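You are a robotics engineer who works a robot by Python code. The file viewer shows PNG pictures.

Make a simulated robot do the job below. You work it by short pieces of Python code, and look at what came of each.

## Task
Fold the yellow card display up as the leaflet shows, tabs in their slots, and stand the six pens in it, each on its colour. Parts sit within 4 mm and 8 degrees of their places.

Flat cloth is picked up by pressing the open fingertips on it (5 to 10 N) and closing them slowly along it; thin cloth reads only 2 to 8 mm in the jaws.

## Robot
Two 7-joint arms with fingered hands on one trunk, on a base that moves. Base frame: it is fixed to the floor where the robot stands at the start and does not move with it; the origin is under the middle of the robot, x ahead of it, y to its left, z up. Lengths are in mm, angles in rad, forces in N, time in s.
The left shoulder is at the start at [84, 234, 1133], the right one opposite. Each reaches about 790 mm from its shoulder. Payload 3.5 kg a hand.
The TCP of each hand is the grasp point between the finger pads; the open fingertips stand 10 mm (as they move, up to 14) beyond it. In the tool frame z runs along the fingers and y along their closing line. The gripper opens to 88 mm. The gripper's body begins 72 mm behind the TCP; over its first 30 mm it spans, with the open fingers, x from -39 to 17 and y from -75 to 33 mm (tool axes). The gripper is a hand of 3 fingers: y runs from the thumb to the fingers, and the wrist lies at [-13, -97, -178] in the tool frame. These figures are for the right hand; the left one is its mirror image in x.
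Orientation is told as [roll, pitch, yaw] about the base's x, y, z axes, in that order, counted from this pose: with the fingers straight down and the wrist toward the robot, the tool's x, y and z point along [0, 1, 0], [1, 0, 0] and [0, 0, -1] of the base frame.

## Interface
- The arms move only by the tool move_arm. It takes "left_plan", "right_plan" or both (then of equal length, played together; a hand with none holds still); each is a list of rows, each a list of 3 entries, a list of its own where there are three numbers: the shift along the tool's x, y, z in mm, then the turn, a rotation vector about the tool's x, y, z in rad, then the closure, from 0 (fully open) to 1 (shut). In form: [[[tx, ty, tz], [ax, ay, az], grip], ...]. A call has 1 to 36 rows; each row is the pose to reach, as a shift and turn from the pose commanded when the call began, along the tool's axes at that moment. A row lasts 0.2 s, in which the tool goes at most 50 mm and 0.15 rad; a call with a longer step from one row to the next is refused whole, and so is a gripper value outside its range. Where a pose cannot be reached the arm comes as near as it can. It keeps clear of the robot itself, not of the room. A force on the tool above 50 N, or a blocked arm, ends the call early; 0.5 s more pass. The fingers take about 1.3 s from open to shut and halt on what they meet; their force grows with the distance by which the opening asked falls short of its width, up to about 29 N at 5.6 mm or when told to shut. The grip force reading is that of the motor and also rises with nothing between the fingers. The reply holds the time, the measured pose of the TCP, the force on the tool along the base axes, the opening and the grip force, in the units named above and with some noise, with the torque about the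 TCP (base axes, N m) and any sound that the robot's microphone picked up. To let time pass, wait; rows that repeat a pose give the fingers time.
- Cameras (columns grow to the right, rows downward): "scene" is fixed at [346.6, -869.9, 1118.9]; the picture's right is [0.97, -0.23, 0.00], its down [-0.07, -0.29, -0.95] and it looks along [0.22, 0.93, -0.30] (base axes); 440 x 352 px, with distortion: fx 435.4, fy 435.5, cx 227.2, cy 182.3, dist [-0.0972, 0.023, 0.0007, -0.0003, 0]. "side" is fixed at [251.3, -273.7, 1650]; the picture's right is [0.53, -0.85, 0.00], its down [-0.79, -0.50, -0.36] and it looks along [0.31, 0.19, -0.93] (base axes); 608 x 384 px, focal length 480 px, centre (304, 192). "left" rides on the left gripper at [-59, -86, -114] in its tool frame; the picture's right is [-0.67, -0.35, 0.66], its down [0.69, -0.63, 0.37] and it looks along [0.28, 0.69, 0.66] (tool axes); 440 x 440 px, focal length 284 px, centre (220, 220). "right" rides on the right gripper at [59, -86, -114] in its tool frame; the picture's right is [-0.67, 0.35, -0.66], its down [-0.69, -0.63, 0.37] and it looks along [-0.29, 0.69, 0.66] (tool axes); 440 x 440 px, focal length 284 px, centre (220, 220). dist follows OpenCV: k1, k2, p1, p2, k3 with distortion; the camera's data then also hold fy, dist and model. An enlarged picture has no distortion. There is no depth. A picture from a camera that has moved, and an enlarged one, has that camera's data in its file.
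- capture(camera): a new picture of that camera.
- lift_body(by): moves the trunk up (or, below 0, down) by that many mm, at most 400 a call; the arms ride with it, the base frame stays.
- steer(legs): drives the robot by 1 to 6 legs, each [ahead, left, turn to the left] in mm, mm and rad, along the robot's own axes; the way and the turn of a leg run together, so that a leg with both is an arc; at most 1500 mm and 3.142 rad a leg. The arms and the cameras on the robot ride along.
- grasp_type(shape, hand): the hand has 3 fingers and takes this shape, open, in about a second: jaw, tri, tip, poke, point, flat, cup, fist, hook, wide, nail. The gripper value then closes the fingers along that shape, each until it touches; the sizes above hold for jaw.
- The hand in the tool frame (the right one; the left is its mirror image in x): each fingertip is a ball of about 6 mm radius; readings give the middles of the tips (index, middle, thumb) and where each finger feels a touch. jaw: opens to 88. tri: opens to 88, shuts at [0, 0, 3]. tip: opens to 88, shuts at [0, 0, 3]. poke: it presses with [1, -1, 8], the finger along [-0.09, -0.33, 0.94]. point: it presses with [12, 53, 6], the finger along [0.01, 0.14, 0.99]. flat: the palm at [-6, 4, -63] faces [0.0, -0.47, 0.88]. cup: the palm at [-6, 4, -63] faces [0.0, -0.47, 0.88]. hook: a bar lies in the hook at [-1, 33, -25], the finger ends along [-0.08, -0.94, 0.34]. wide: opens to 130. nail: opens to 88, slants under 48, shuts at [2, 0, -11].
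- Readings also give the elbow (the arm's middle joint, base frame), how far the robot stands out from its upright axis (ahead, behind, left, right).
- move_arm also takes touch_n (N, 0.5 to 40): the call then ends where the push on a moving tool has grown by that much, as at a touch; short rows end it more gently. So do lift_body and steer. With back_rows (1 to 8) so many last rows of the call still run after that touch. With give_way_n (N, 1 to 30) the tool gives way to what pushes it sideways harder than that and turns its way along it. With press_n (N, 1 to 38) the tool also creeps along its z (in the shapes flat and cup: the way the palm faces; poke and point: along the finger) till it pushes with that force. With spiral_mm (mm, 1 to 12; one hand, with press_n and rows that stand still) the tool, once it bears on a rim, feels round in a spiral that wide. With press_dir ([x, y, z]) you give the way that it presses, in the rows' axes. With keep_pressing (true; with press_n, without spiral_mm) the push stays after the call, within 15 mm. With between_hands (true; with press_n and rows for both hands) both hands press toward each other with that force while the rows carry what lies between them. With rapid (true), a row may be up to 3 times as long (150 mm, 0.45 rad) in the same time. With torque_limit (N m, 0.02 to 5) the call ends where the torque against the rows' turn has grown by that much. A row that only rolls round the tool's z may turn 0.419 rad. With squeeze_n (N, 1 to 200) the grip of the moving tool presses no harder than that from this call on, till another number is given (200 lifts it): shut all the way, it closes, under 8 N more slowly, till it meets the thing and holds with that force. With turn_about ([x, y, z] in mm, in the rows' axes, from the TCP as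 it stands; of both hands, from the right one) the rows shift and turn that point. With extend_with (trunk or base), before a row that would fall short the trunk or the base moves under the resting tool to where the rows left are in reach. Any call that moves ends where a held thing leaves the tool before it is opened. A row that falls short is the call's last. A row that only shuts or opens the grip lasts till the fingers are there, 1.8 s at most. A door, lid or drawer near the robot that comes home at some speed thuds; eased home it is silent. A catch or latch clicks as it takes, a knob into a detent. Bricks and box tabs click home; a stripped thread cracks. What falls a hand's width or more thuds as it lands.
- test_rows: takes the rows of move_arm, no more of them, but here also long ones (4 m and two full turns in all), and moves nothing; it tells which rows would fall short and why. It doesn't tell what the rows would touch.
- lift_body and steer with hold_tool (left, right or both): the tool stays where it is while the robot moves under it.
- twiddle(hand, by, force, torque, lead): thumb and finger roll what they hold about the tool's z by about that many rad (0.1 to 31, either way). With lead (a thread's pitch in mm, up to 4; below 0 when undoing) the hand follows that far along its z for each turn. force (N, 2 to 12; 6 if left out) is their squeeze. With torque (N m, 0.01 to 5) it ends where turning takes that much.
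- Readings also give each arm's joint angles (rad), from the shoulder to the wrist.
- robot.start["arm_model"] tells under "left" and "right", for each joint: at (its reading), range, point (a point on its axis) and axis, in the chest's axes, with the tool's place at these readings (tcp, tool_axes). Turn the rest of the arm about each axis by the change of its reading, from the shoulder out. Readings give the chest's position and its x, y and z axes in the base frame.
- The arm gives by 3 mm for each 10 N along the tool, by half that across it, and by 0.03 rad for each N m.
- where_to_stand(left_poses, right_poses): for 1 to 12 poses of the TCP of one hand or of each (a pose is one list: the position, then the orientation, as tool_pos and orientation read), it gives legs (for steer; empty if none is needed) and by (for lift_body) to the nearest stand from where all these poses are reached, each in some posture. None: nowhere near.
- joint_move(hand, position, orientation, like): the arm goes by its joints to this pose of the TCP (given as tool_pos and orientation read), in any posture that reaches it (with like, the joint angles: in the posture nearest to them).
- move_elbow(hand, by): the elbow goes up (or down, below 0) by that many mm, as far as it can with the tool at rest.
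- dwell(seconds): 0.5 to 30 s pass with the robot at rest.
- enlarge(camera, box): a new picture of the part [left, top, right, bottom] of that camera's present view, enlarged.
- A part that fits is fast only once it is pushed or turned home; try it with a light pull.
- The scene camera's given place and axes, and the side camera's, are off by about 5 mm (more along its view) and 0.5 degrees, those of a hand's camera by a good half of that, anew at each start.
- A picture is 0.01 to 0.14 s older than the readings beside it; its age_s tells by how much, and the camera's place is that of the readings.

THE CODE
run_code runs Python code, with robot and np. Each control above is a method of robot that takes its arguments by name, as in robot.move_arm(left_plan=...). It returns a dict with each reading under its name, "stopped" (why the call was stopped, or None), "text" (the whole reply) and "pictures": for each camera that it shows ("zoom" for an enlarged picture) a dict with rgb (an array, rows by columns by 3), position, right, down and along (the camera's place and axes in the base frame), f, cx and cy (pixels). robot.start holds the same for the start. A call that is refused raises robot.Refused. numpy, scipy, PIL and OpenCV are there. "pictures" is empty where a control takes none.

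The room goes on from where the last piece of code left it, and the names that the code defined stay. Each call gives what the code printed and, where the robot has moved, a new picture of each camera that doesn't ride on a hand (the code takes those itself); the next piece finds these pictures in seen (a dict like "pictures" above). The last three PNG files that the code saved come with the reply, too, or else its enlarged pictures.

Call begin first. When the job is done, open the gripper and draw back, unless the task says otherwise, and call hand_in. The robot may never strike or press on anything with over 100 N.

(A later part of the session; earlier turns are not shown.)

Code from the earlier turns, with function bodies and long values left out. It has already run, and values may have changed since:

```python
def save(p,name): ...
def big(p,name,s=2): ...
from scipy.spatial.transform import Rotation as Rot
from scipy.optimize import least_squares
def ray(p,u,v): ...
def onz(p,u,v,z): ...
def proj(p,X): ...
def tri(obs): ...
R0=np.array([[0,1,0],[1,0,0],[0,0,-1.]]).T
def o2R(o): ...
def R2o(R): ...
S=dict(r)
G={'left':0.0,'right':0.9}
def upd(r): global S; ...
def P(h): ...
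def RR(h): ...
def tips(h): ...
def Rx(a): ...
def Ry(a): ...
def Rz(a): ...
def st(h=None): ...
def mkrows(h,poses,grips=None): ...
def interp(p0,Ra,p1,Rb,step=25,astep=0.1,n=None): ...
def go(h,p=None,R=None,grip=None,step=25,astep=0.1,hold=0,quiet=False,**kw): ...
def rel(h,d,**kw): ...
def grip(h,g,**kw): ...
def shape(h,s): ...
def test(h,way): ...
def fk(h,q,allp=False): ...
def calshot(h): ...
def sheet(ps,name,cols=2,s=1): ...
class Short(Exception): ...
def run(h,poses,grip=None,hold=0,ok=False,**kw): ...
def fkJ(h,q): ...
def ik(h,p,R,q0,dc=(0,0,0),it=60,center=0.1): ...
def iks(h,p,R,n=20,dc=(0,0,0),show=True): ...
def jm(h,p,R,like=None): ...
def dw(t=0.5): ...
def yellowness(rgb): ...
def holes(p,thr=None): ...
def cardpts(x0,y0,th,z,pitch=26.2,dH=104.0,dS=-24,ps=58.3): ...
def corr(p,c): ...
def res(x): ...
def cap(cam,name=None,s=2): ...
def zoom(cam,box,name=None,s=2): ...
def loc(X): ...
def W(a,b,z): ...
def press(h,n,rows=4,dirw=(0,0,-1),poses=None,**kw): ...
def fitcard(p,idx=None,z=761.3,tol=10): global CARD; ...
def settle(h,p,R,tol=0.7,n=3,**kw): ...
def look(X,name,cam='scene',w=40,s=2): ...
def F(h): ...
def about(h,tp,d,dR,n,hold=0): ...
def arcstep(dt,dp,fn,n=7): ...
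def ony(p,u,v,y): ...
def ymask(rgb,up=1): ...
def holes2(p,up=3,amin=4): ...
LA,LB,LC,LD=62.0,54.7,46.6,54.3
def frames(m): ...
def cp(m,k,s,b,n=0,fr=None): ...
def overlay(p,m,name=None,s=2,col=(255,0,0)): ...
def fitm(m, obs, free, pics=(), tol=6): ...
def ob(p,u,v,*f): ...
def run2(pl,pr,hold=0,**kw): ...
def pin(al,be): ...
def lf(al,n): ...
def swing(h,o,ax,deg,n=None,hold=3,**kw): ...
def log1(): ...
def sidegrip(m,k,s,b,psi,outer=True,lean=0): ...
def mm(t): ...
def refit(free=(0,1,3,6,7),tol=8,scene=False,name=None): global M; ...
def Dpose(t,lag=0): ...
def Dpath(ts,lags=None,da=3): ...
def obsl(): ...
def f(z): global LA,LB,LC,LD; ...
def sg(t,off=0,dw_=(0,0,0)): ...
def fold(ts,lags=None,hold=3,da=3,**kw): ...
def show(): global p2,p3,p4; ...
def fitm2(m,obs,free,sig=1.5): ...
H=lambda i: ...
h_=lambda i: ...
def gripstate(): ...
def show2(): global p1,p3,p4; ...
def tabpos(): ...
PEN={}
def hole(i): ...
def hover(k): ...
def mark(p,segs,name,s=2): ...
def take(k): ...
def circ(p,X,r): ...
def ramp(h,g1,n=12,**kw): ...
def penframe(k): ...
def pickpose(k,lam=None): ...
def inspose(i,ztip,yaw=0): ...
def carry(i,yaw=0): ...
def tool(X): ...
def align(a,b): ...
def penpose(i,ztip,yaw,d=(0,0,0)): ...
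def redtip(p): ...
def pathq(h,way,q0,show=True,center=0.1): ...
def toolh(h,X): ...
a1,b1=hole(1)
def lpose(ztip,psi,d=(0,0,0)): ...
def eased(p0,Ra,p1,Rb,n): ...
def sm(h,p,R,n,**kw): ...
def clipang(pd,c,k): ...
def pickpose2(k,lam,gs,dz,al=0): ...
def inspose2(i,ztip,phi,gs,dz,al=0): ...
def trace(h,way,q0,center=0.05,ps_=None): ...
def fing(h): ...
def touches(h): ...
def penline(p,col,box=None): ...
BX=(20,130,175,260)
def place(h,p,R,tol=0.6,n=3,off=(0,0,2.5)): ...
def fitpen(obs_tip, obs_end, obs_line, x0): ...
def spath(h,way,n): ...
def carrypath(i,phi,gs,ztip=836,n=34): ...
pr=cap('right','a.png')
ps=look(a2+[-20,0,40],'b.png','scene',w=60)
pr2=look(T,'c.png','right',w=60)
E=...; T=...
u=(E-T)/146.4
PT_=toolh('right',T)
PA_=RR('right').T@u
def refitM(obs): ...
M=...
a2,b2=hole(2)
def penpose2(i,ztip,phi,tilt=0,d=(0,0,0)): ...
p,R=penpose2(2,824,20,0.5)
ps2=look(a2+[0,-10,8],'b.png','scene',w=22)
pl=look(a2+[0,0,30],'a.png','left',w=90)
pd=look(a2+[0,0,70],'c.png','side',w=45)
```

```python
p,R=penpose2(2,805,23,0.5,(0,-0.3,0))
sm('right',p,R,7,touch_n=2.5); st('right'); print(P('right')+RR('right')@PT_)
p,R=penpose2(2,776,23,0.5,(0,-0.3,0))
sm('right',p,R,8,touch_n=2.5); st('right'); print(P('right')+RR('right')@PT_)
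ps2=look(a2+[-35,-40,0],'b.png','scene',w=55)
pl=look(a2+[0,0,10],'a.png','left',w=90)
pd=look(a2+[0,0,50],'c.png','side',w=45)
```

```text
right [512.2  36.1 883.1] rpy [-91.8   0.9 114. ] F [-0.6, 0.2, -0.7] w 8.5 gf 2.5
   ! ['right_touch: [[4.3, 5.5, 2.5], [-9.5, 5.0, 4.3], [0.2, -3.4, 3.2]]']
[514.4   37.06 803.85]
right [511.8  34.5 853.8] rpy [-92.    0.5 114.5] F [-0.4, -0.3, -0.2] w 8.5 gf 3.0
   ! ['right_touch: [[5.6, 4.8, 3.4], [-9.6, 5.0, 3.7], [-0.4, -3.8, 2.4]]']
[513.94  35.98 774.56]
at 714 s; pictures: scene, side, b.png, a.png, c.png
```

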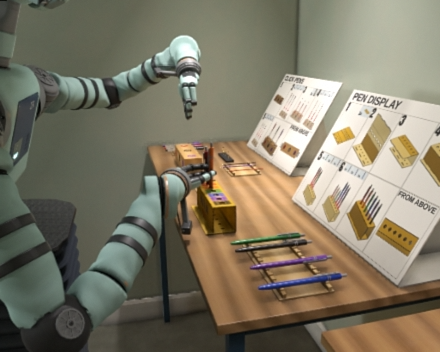

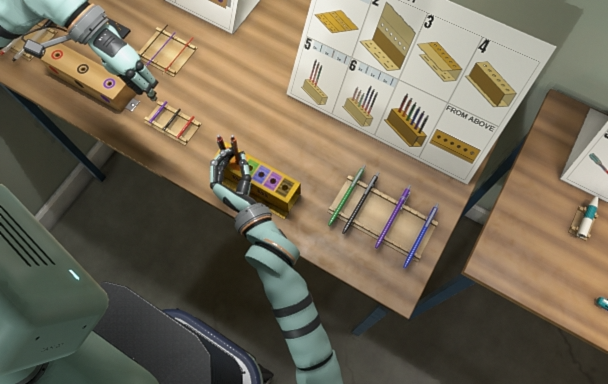

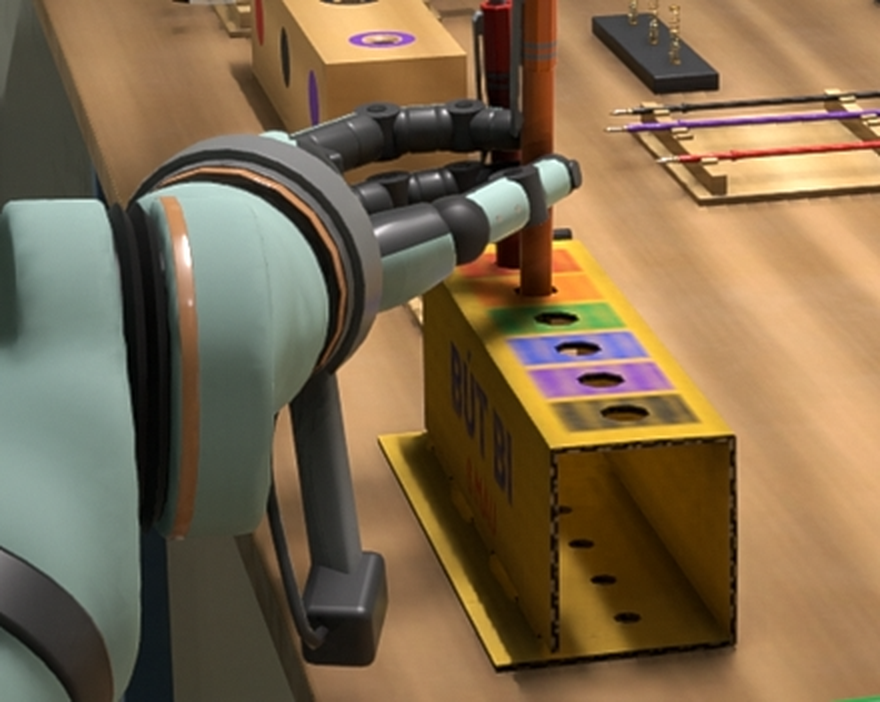

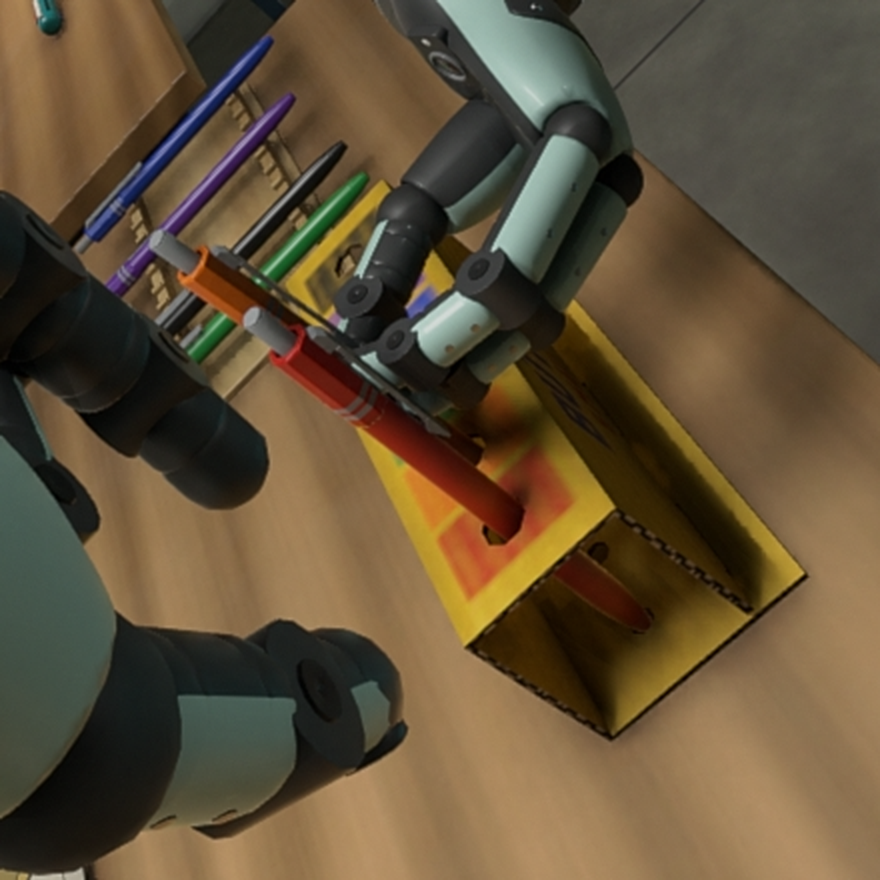

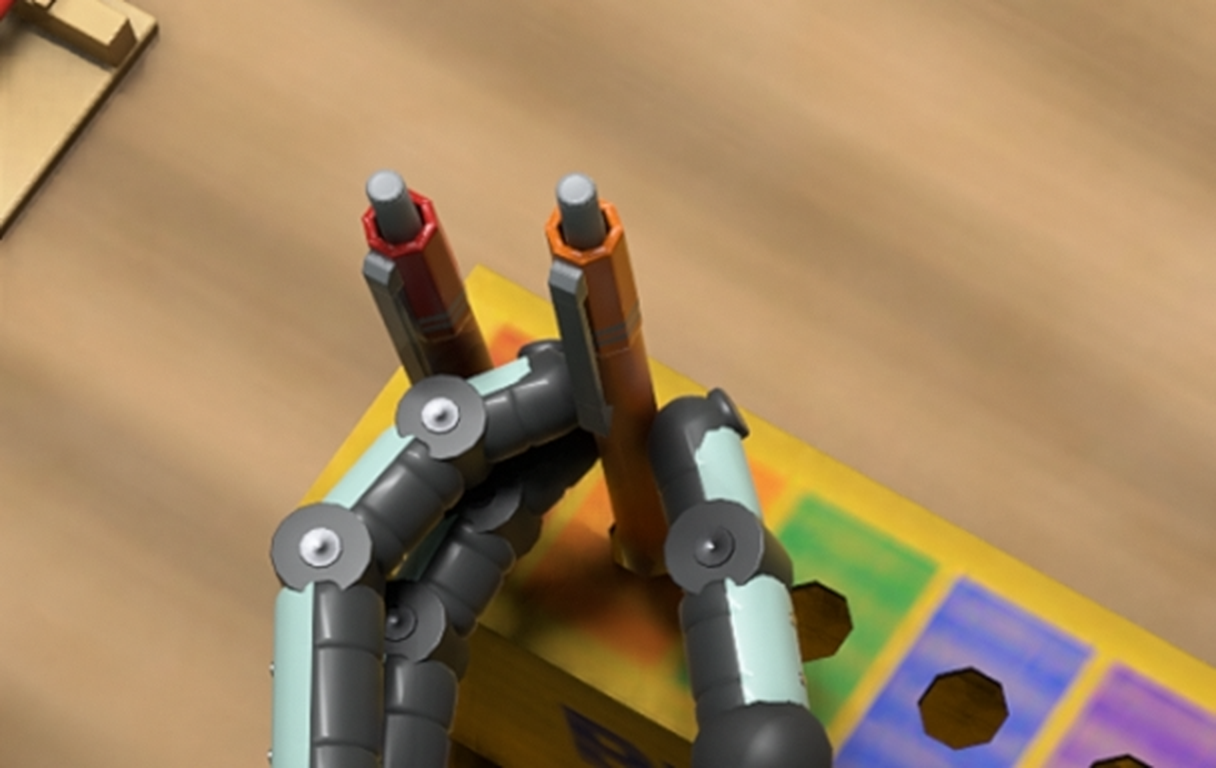

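```python
cam=P('right')+RR('right')@np.array([59,-86,-114]); print(cam)
for dy in (-22,-15,-8):
    yy=cam[1]+dy; A=ony(ps2,307/2,662/2,yy); B=ony(ps2,370/2,664/2,yy); C=ony(ps2,386/2,610/2,yy+12)
    print(A.round(1),B.round(1),C.round(1),toolh('right',A).round(),toolh('right',B).round(),toolh('right',C).round())
print('edge',onz(ps2,308/2,700/2,760),onz(ps2,255/2,545/2,760))
yy=cam[1]-15
HB=[toolh('right',ony(ps2,307/2,662/2,yy)),toolh('right',ony(ps2,370/2,664/2,yy)),toolh('right',ony(ps2,386/2,610/2,yy+12))]
for phi in (10,14,18):
    for tilt in (0.5,1.5):
        p,R=penpose2(2,761.5,phi,tilt); print(phi,tilt,[(p+R@x).round(1) for x in HB])
```

```text
[445.93 -90.72 791.71]
[ 428.8 -112.7  778.9] [ 443.9 -112.7  776.8] [ 449.8 -100.7  785.3] [  71.  -99. -139.] [  74. -105. -126.] [  66.  -97. -115.]
[ 429.5 -105.7  775.8] [ 444.8 -105.7  773.7] [450.8 -93.7 782.2] [  74.  -93. -136.] [  77.  -99. -122.] [  69.  -91. -111.]
[430.3 -98.7 772.7] [445.7 -98.7 770.5] [451.7 -86.7 779.2] [  77.  -87. -132.] [  80.  -93. -118.] [  72.  -85. -107.]
edge [430.86 -93.15 760.  ] [429.65  10.38 760.  ]
10 0.5 [array([399.7, -82.3, 763.7]), array([414.6, -85.8, 761.6]), array([423.1, -75.4, 770.1])]
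10 1.5 [array([399.3, -82.3, 765.7]), array([414.1, -85.8, 763.3]), array([422.8, -75.4, 771.6])]
14 0.5 [array([408.3, -90. , 763.6]), array([423.3, -92.4, 761.5]), array([431.1, -81.5, 770. ])]
14 1.5 [array([407.8, -90. , 765.5]), array([422.9, -92.4, 763.1]), array([430.8, -81.5, 771.4])]
18 0.5 [array([417.3, -97.1, 763.5]), array([432.5, -98.5, 761.4]), array([439.5, -87. , 769.9])]
18 1.5 [array([416.9, -97.1, 765.2]), array([432.1, -98.5, 762.9]), array([439.2, -87. , 771.2])]
at 714 s; pictures: none, as the robot has not moved
```

```python
p,R=penpose2(2,766,15,0.8,(0,-0.2,0))
sm('right',p,R,8,touch_n=2.5); dw(0.5); st('right'); print(P('right')+RR('right')@PT_,b2)
pl=look(b2+[0,0,5],'a.png','left',w=30)
pd=look(a2+[0,0,50],'c.png','side',w=45)
```

```text
right [512.2  35.8 845.3] rpy [-91.9   1.  106.6] F [0.03, 0.04, -0.34] w 8.3 gf 2.3
   ! ['right_touch: [[4.8, 5.2, 3.1], [-9.0, 5.1, 4.2], [0.1, -3.9, 3.4]]']
[514.65  36.27 766.05] [514.67  36.39 761.  ]
at 717 s; pictures: scene, side, a.png, c.png
```

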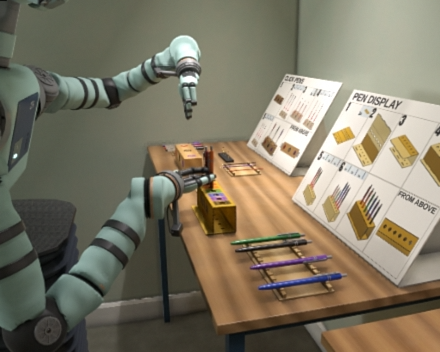

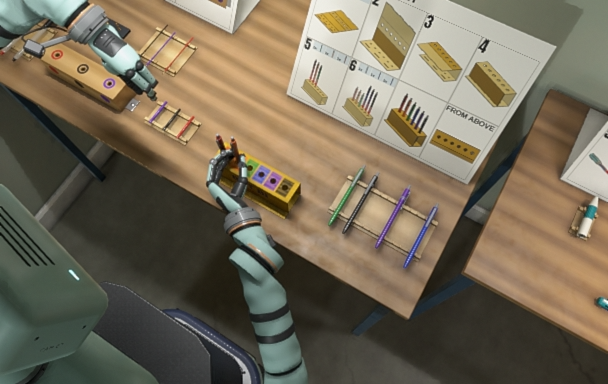

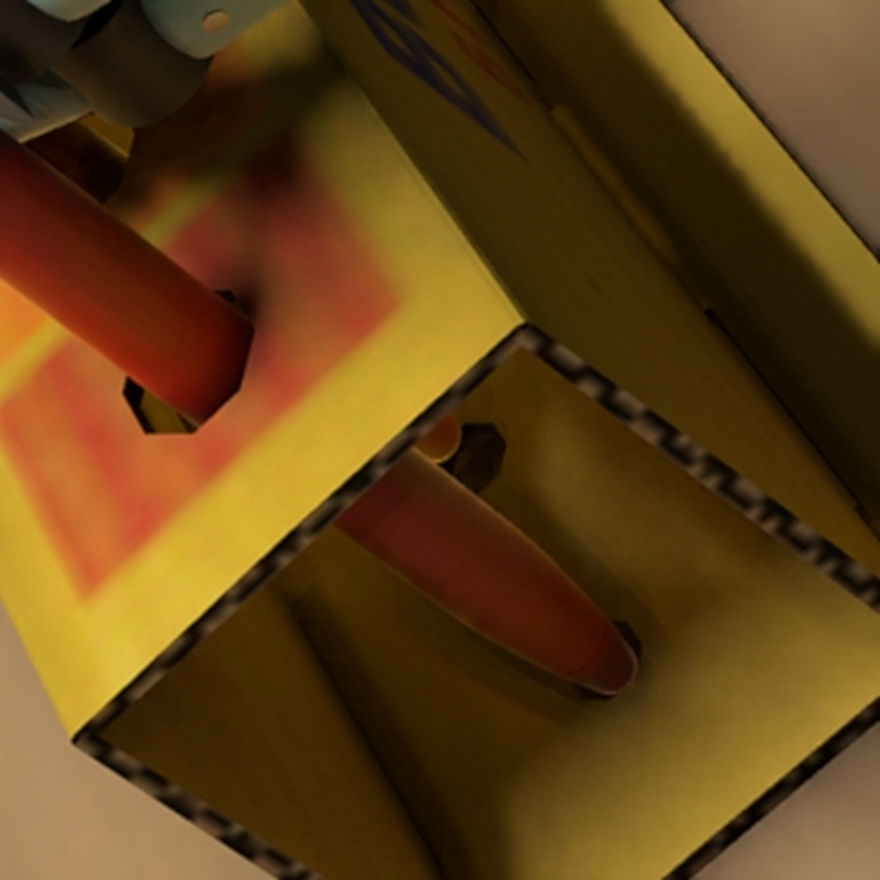

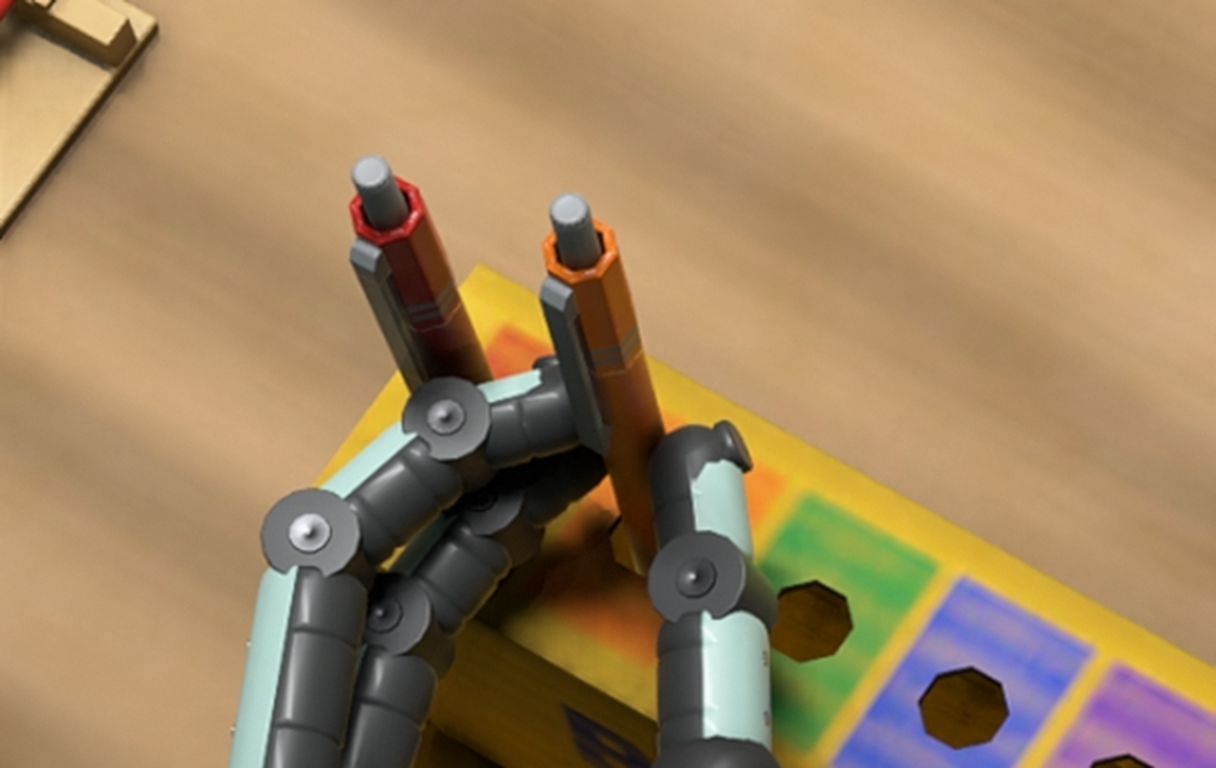

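```python
p,R=penpose2(2,761,15,0.8,(0,-0.1,0))
sm('right',p,R,4,touch_n=2.0); dw(0.5); st('right'); print(P('right')+RR('right')@PT_,b2)
pl=look(b2+[0,0,5],'a.png','left',w=20)
```

```text
right [511.2  35.1 843.3] rpy [-91.3   0.9 106.4] F [-0.03, -0.22, -0.32] w 8.3 gf 2.2
   ! ['right_touch: [[4.7, 4.9, 2.7], [-8.9, 5.3, 3.9], [0.8, -3.1, 3.0]]']
[512.75  35.54 764.03] [514.67  36.39 761.  ]
at 719 s; pictures: scene, side, a.png
```

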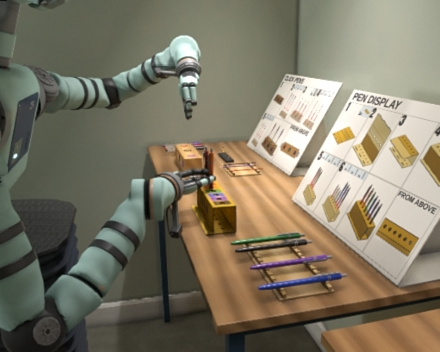

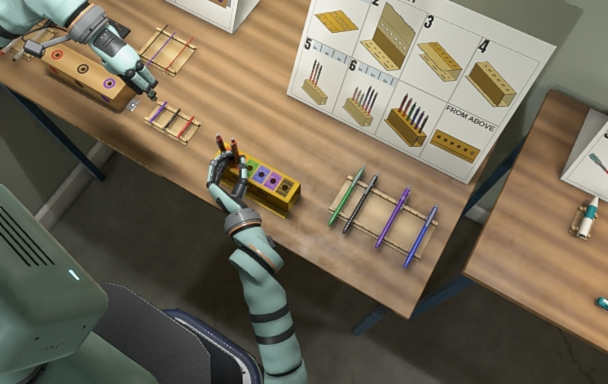

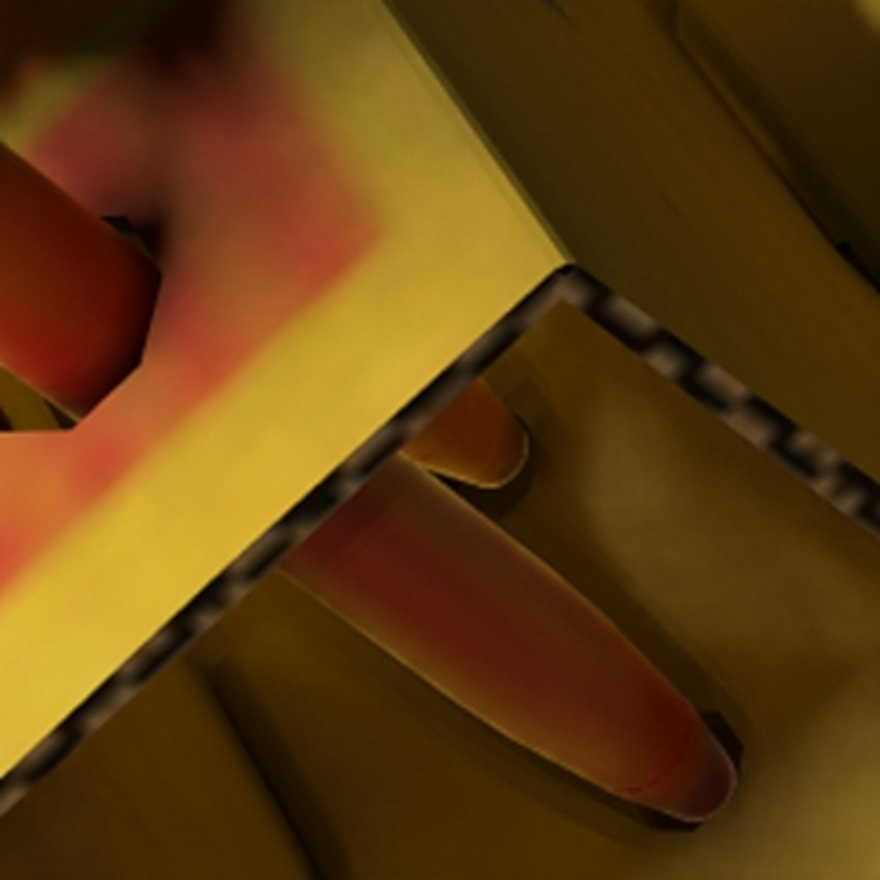

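```python
print(onz(pl,492/2,450/2,763.5),onz(pl,487/2,463/2,762))
p,R=penpose2(2,762,15,0.8,(-0.6,-0.2,0))
run('right',[(p+[0,0,2],R),(p+[0,0,1],R),(p,R),(p,R)],touch_n=2.0); dw(0.5); st('right'); print(P('right')+RR('right')@PT_,b2)
pl=look(b2+[0,0,5],'a.png','left',w=20)
```

```text
[513.19  37.8  763.5 ] [514.31  36.93 762.  ]
right [511.4  35.8 840.7] rpy [-91.7   0.8 106.2] F [-0.06, -0.29, -0.18] w 8.8 gf 2.7
   ! ['right_touch: [[5.3, 5.1, 2.3], [-9.2, 4.8, 3.7], [0.3, -4.2, 3.5]]']
[513.54  36.49 761.45] [514.67  36.39 761.  ]
at 720 s; pictures: scene, side, a.png
```

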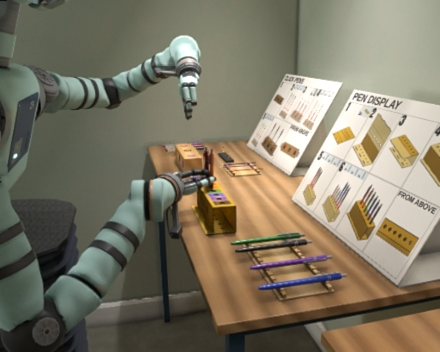

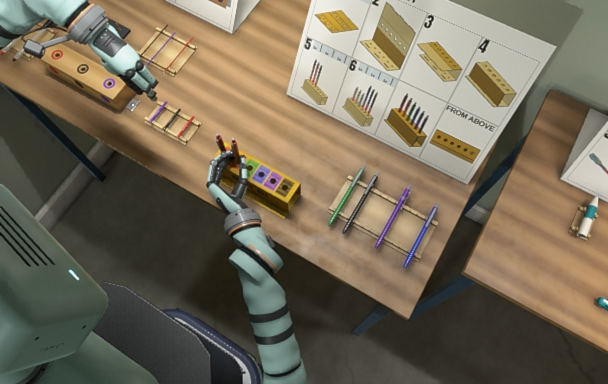

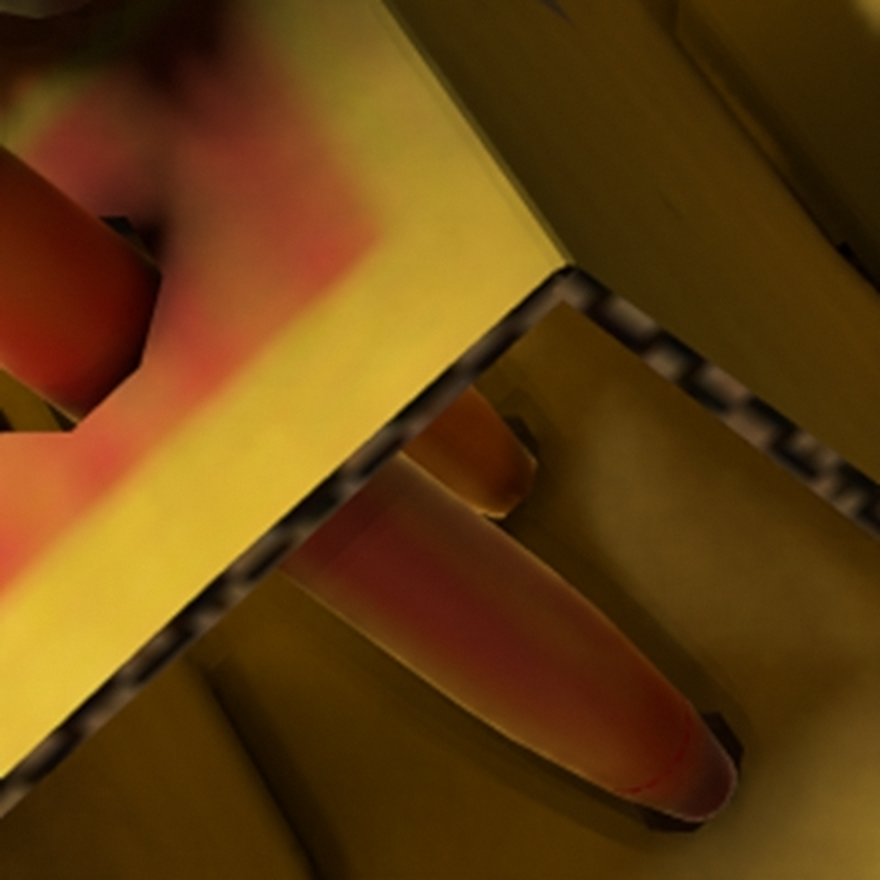

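```python
G['right']=0.92
ramp('right',0.86,6); dw(0.5); fing('right')
d=-RR('right')[:,2]; d[2]=0.1
sm('right',P('right')+d*38,RR('right'),9,hold=1); st('right')
pl=look(b2+[0,0,40],'a.png','left',w=80)
pd=look(a2+[0,0,50],'c.png','side',w=45)
ps2=look(a2+[0,0,40],'b.png','scene',w=45)
```

```text
right [513.1  36.4 840.2] rpy [-91.7   0.8 106.2] F [-0.11, 0.18, 0.17] w 12.7 gf 0.0
right w 13.3 gf 0.0 [[5.1, 12.0, 3.4], [-9.6, 12.2, 3.2], [0.1, -13.2, 2.0]] no touch
right [476.1  25.8 844.1] rpy [-91.7   0.7 106.2] F [0.2, -0.6, 0.1] w 13.3 gf 0.0
at 724 s; pictures: scene, side, a.png, c.png, b.png
```

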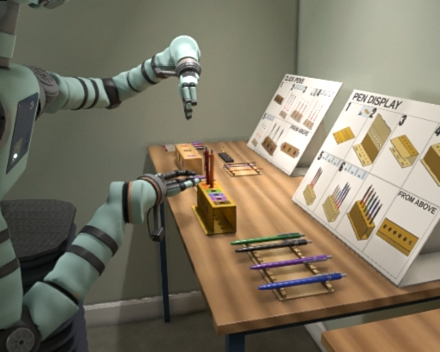

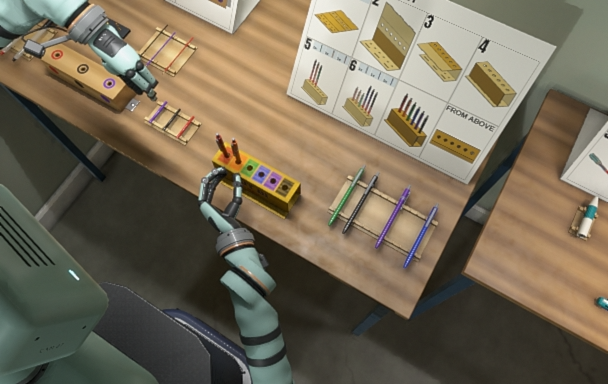

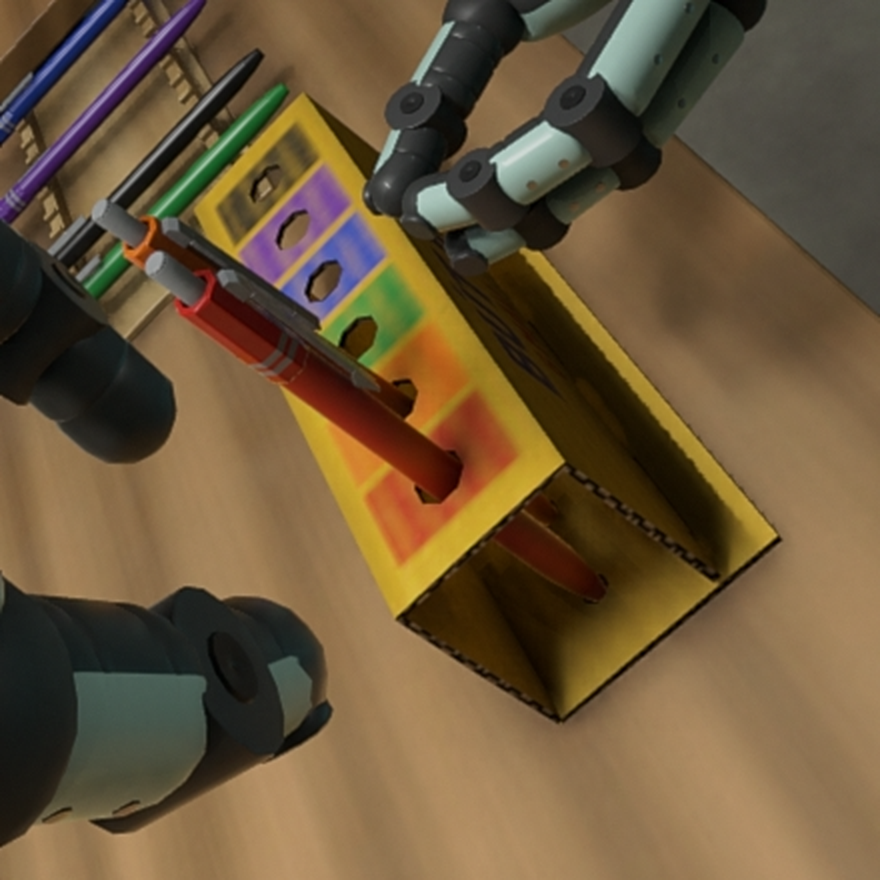

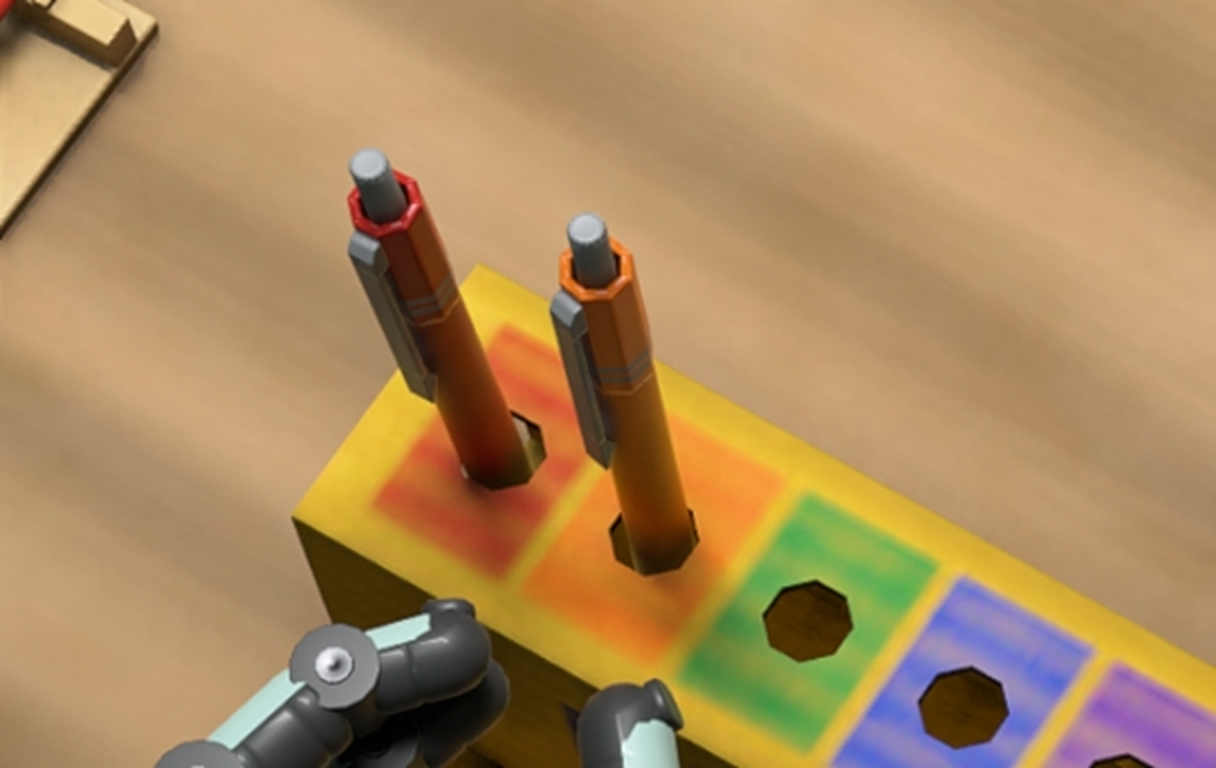

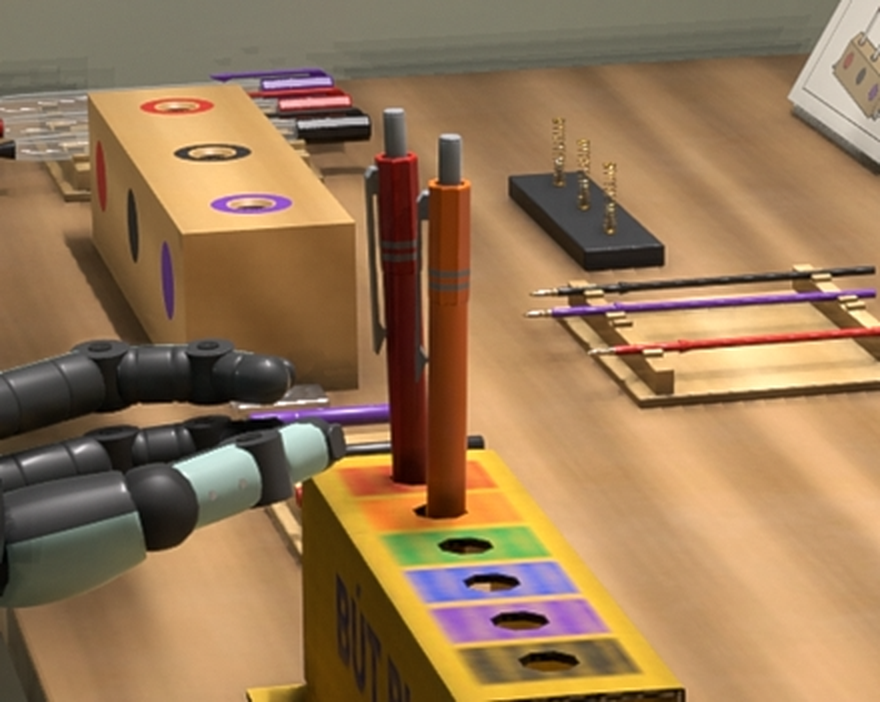

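```python
print(tri([(pd,370/2,165/2),(ps2,393/2,110/2)]),tri([(pd,587/2,230/2),(ps2,450/2,136/2)]))
print(clipang(pd,(385,202),(365,246)),clipang(pd,(597,268),(568,305)))
def topick(k,lam,gs,dz=3.5,h=28):
    pp,Rp=pickpose2(k,lam,gs,dz); R0_=RR('right'); rv=Rot.from_matrix(Rp@R0_.T).as_rotvec(); f=lambda s:Rot.from_rotvec(rv*s).as_matrix()@R0_
    p0=P('right'); y0=p0[1]
    way=[([p0[0]-2,y0-40,885],R0_),([505,min(-130,y0-90),905],f(0.2)),([570,pp[1]-5,870],f(0.8)),(pp+[0,0,h],Rp)]
    poses=spath('right',way,30); t=robot.test_rows(right_plan=mkrows('right',poses))['text']; assert 'every row' in t,t
    run('right',poses,hold=1); dw(0.5); st('right'); print(S['right_joint angles']); return pp,Rp
pp,Rp=topick('green',0,80)
segs=[list(PEN[k]) for k in ('green','black','purple')]
pr=cap('right'); mark(pr,segs,'a.png')
ps=look(pp-[10,0,0],'b.png','scene',w=55); mark(ps,segs,'b.png')
pd=look(pp-[10,0,0],'c.png','side',w=70); mark(pd,segs,'c.png')
```

```text
(array([509.97,  65.4 , 906.58]), [0.0, 0.0]) (array([517.44,  36.26, 906.53]), [0.1, 0.1])
(array([510.3,  65.4, 896. ]), np.float64(183.8), np.float64(5.7)) (array([517.2,  36.3, 896. ]), np.float64(167.9), np.float64(5.6))
right [ 589.9 -168.5  808.1] rpy [ 0.5 -0.2 91.7] F [0.34, 0.3, 0.27] w 13.3 gf 0.0
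[1.243, 0.901, -0.681, 1.391, 2.26, -1.682, -0.48]
at 731 s; pictures: scene, side, a.png, b.png, c.png
```

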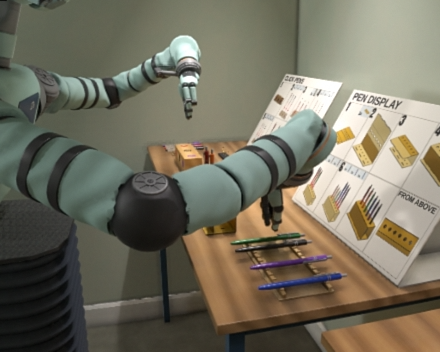

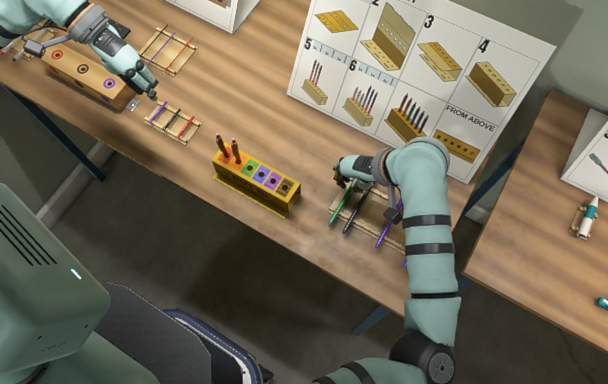

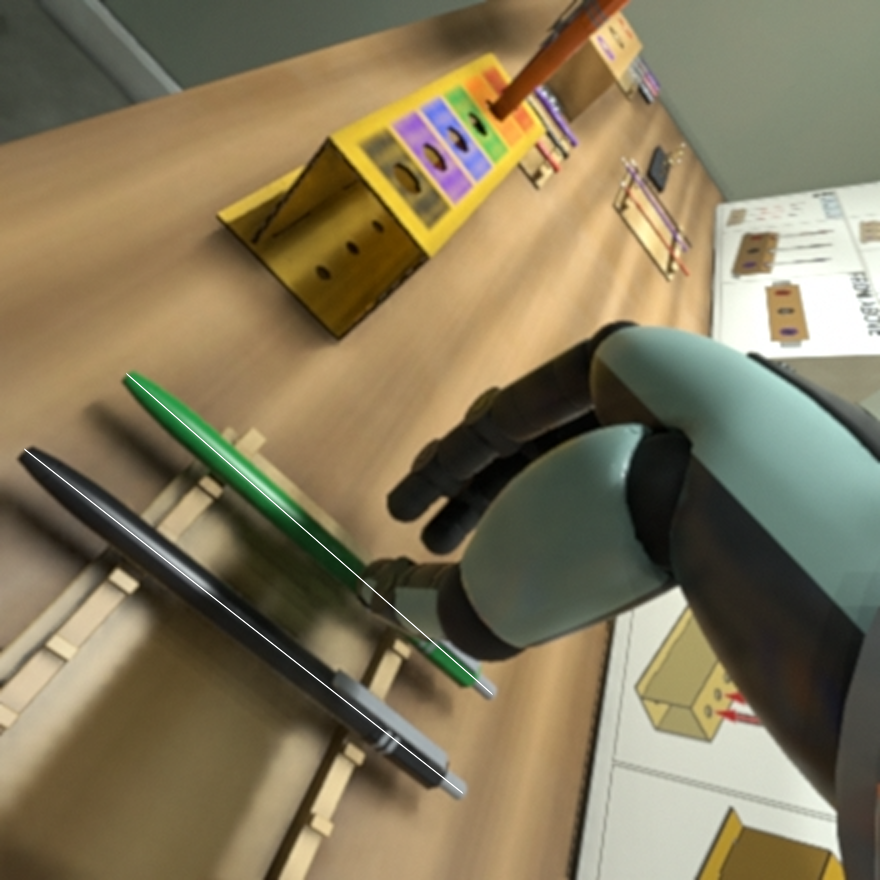

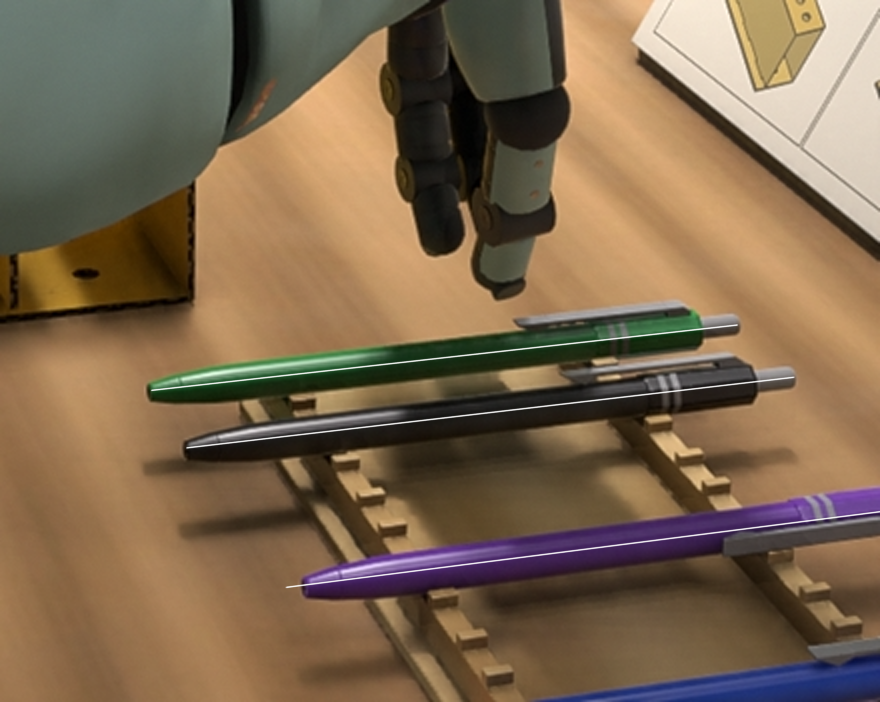

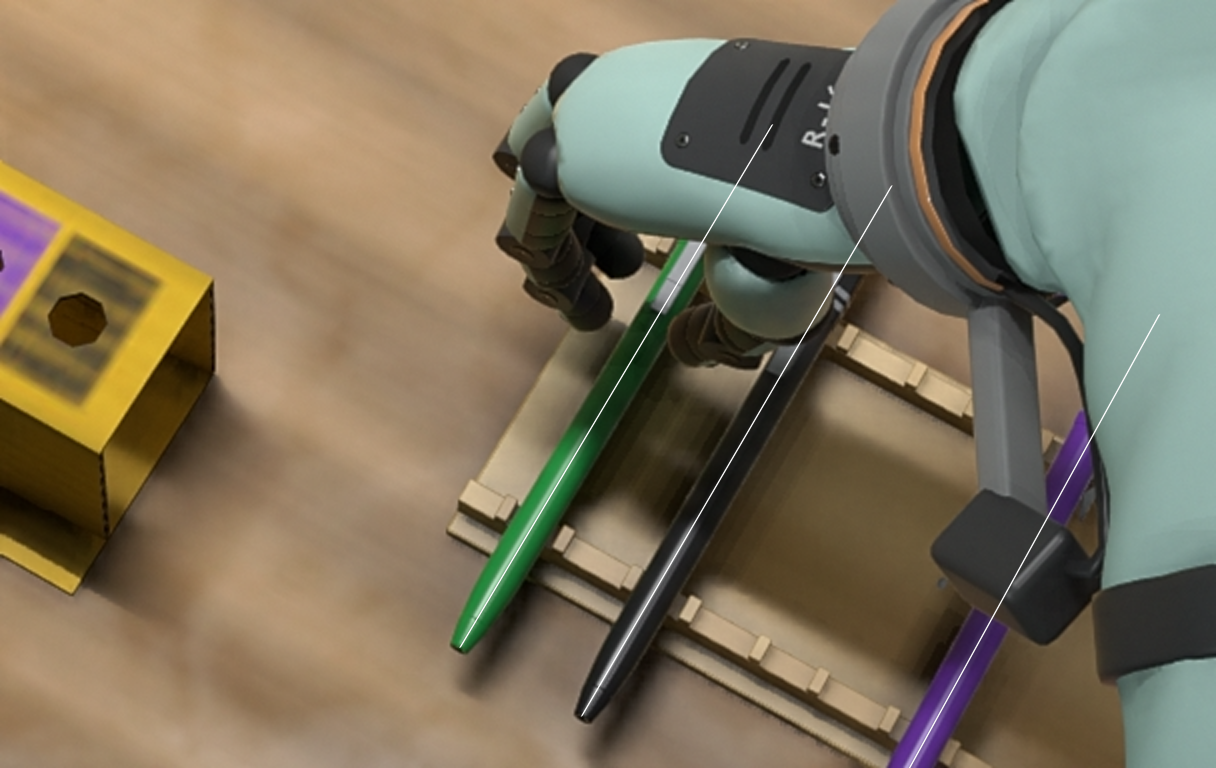

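```python
def pickpose3(k,lam,gs,dy=0.0,dz=3.5):
    t,u=penframe(k); R=Rz(np.degrees(np.arctan2(u[1],u[0])))@Ry(-np.degrees(np.arcsin(u[2])))@Rx(lam)@Rz(90)@R0
    return t+u*gs-R@np.array([0,dy,dz]),R
def descend(k,lam,gs,dy=0.0,dz=3.6):
    pp,Rp=pickpose3(k,lam,gs,dy,dz)
    sm('right',pp+[0,0,12],Rp,5,hold=1); dw(0.5)
    sm('right',pp+[0,0,0.5],Rp,6,hold=1); dw(0.5)
    t,u=penframe(k)
    for i in range(4):
        c=toolh('right',t+u*gs); print('pen in tool',c.round(1),(RR('right').T@u).round(3))
        if abs(c[1]-dy)<0.7 and abs(c[2]-dz)<0.55 or i==3: break
        run('right',[(pp+[0,0,3],Rp),(pp+[0,0,3],Rp),(pp+[0,0,1.5],Rp),(pp,Rp),(pp,Rp)]); dw(0.5)
    fing('right'); return pp,Rp
pp,Rp=descend('green',0,80)
pr=cap('right'); mark(pr,segs,'a.png'); print(penline(pr,'green',BX))
ps=look(pp-[10,0,0],'b.png','scene',w=45); mark(ps,segs,'b.png')
pd=look(pp-[10,0,0],'c.png','side',w=45); mark(pd,segs,'c.png')
```

```text
pen in tool [0.3 0.7 5. ] [-1. -0.  0.]
pen in tool [ 0.2 -1.3  2.7] [-1.  0.  0.]
pen in tool [-0.1 -0.1  2.7] [-1.  0.  0.]
pen in tool [0.  0.8 4.4] [-1. -0. -0.]
right w 13.3 gf 0.1 [[5.1, 12.0, 3.4], [-9.6, 12.2, 3.2], [0.1, -13.2, 2.0]] no touch
(array([ 83.92, 166.04]), 43.05, array([129.7, 208. ]))
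at 740 s; pictures: scene, side, a.png, b.png, c.png
```

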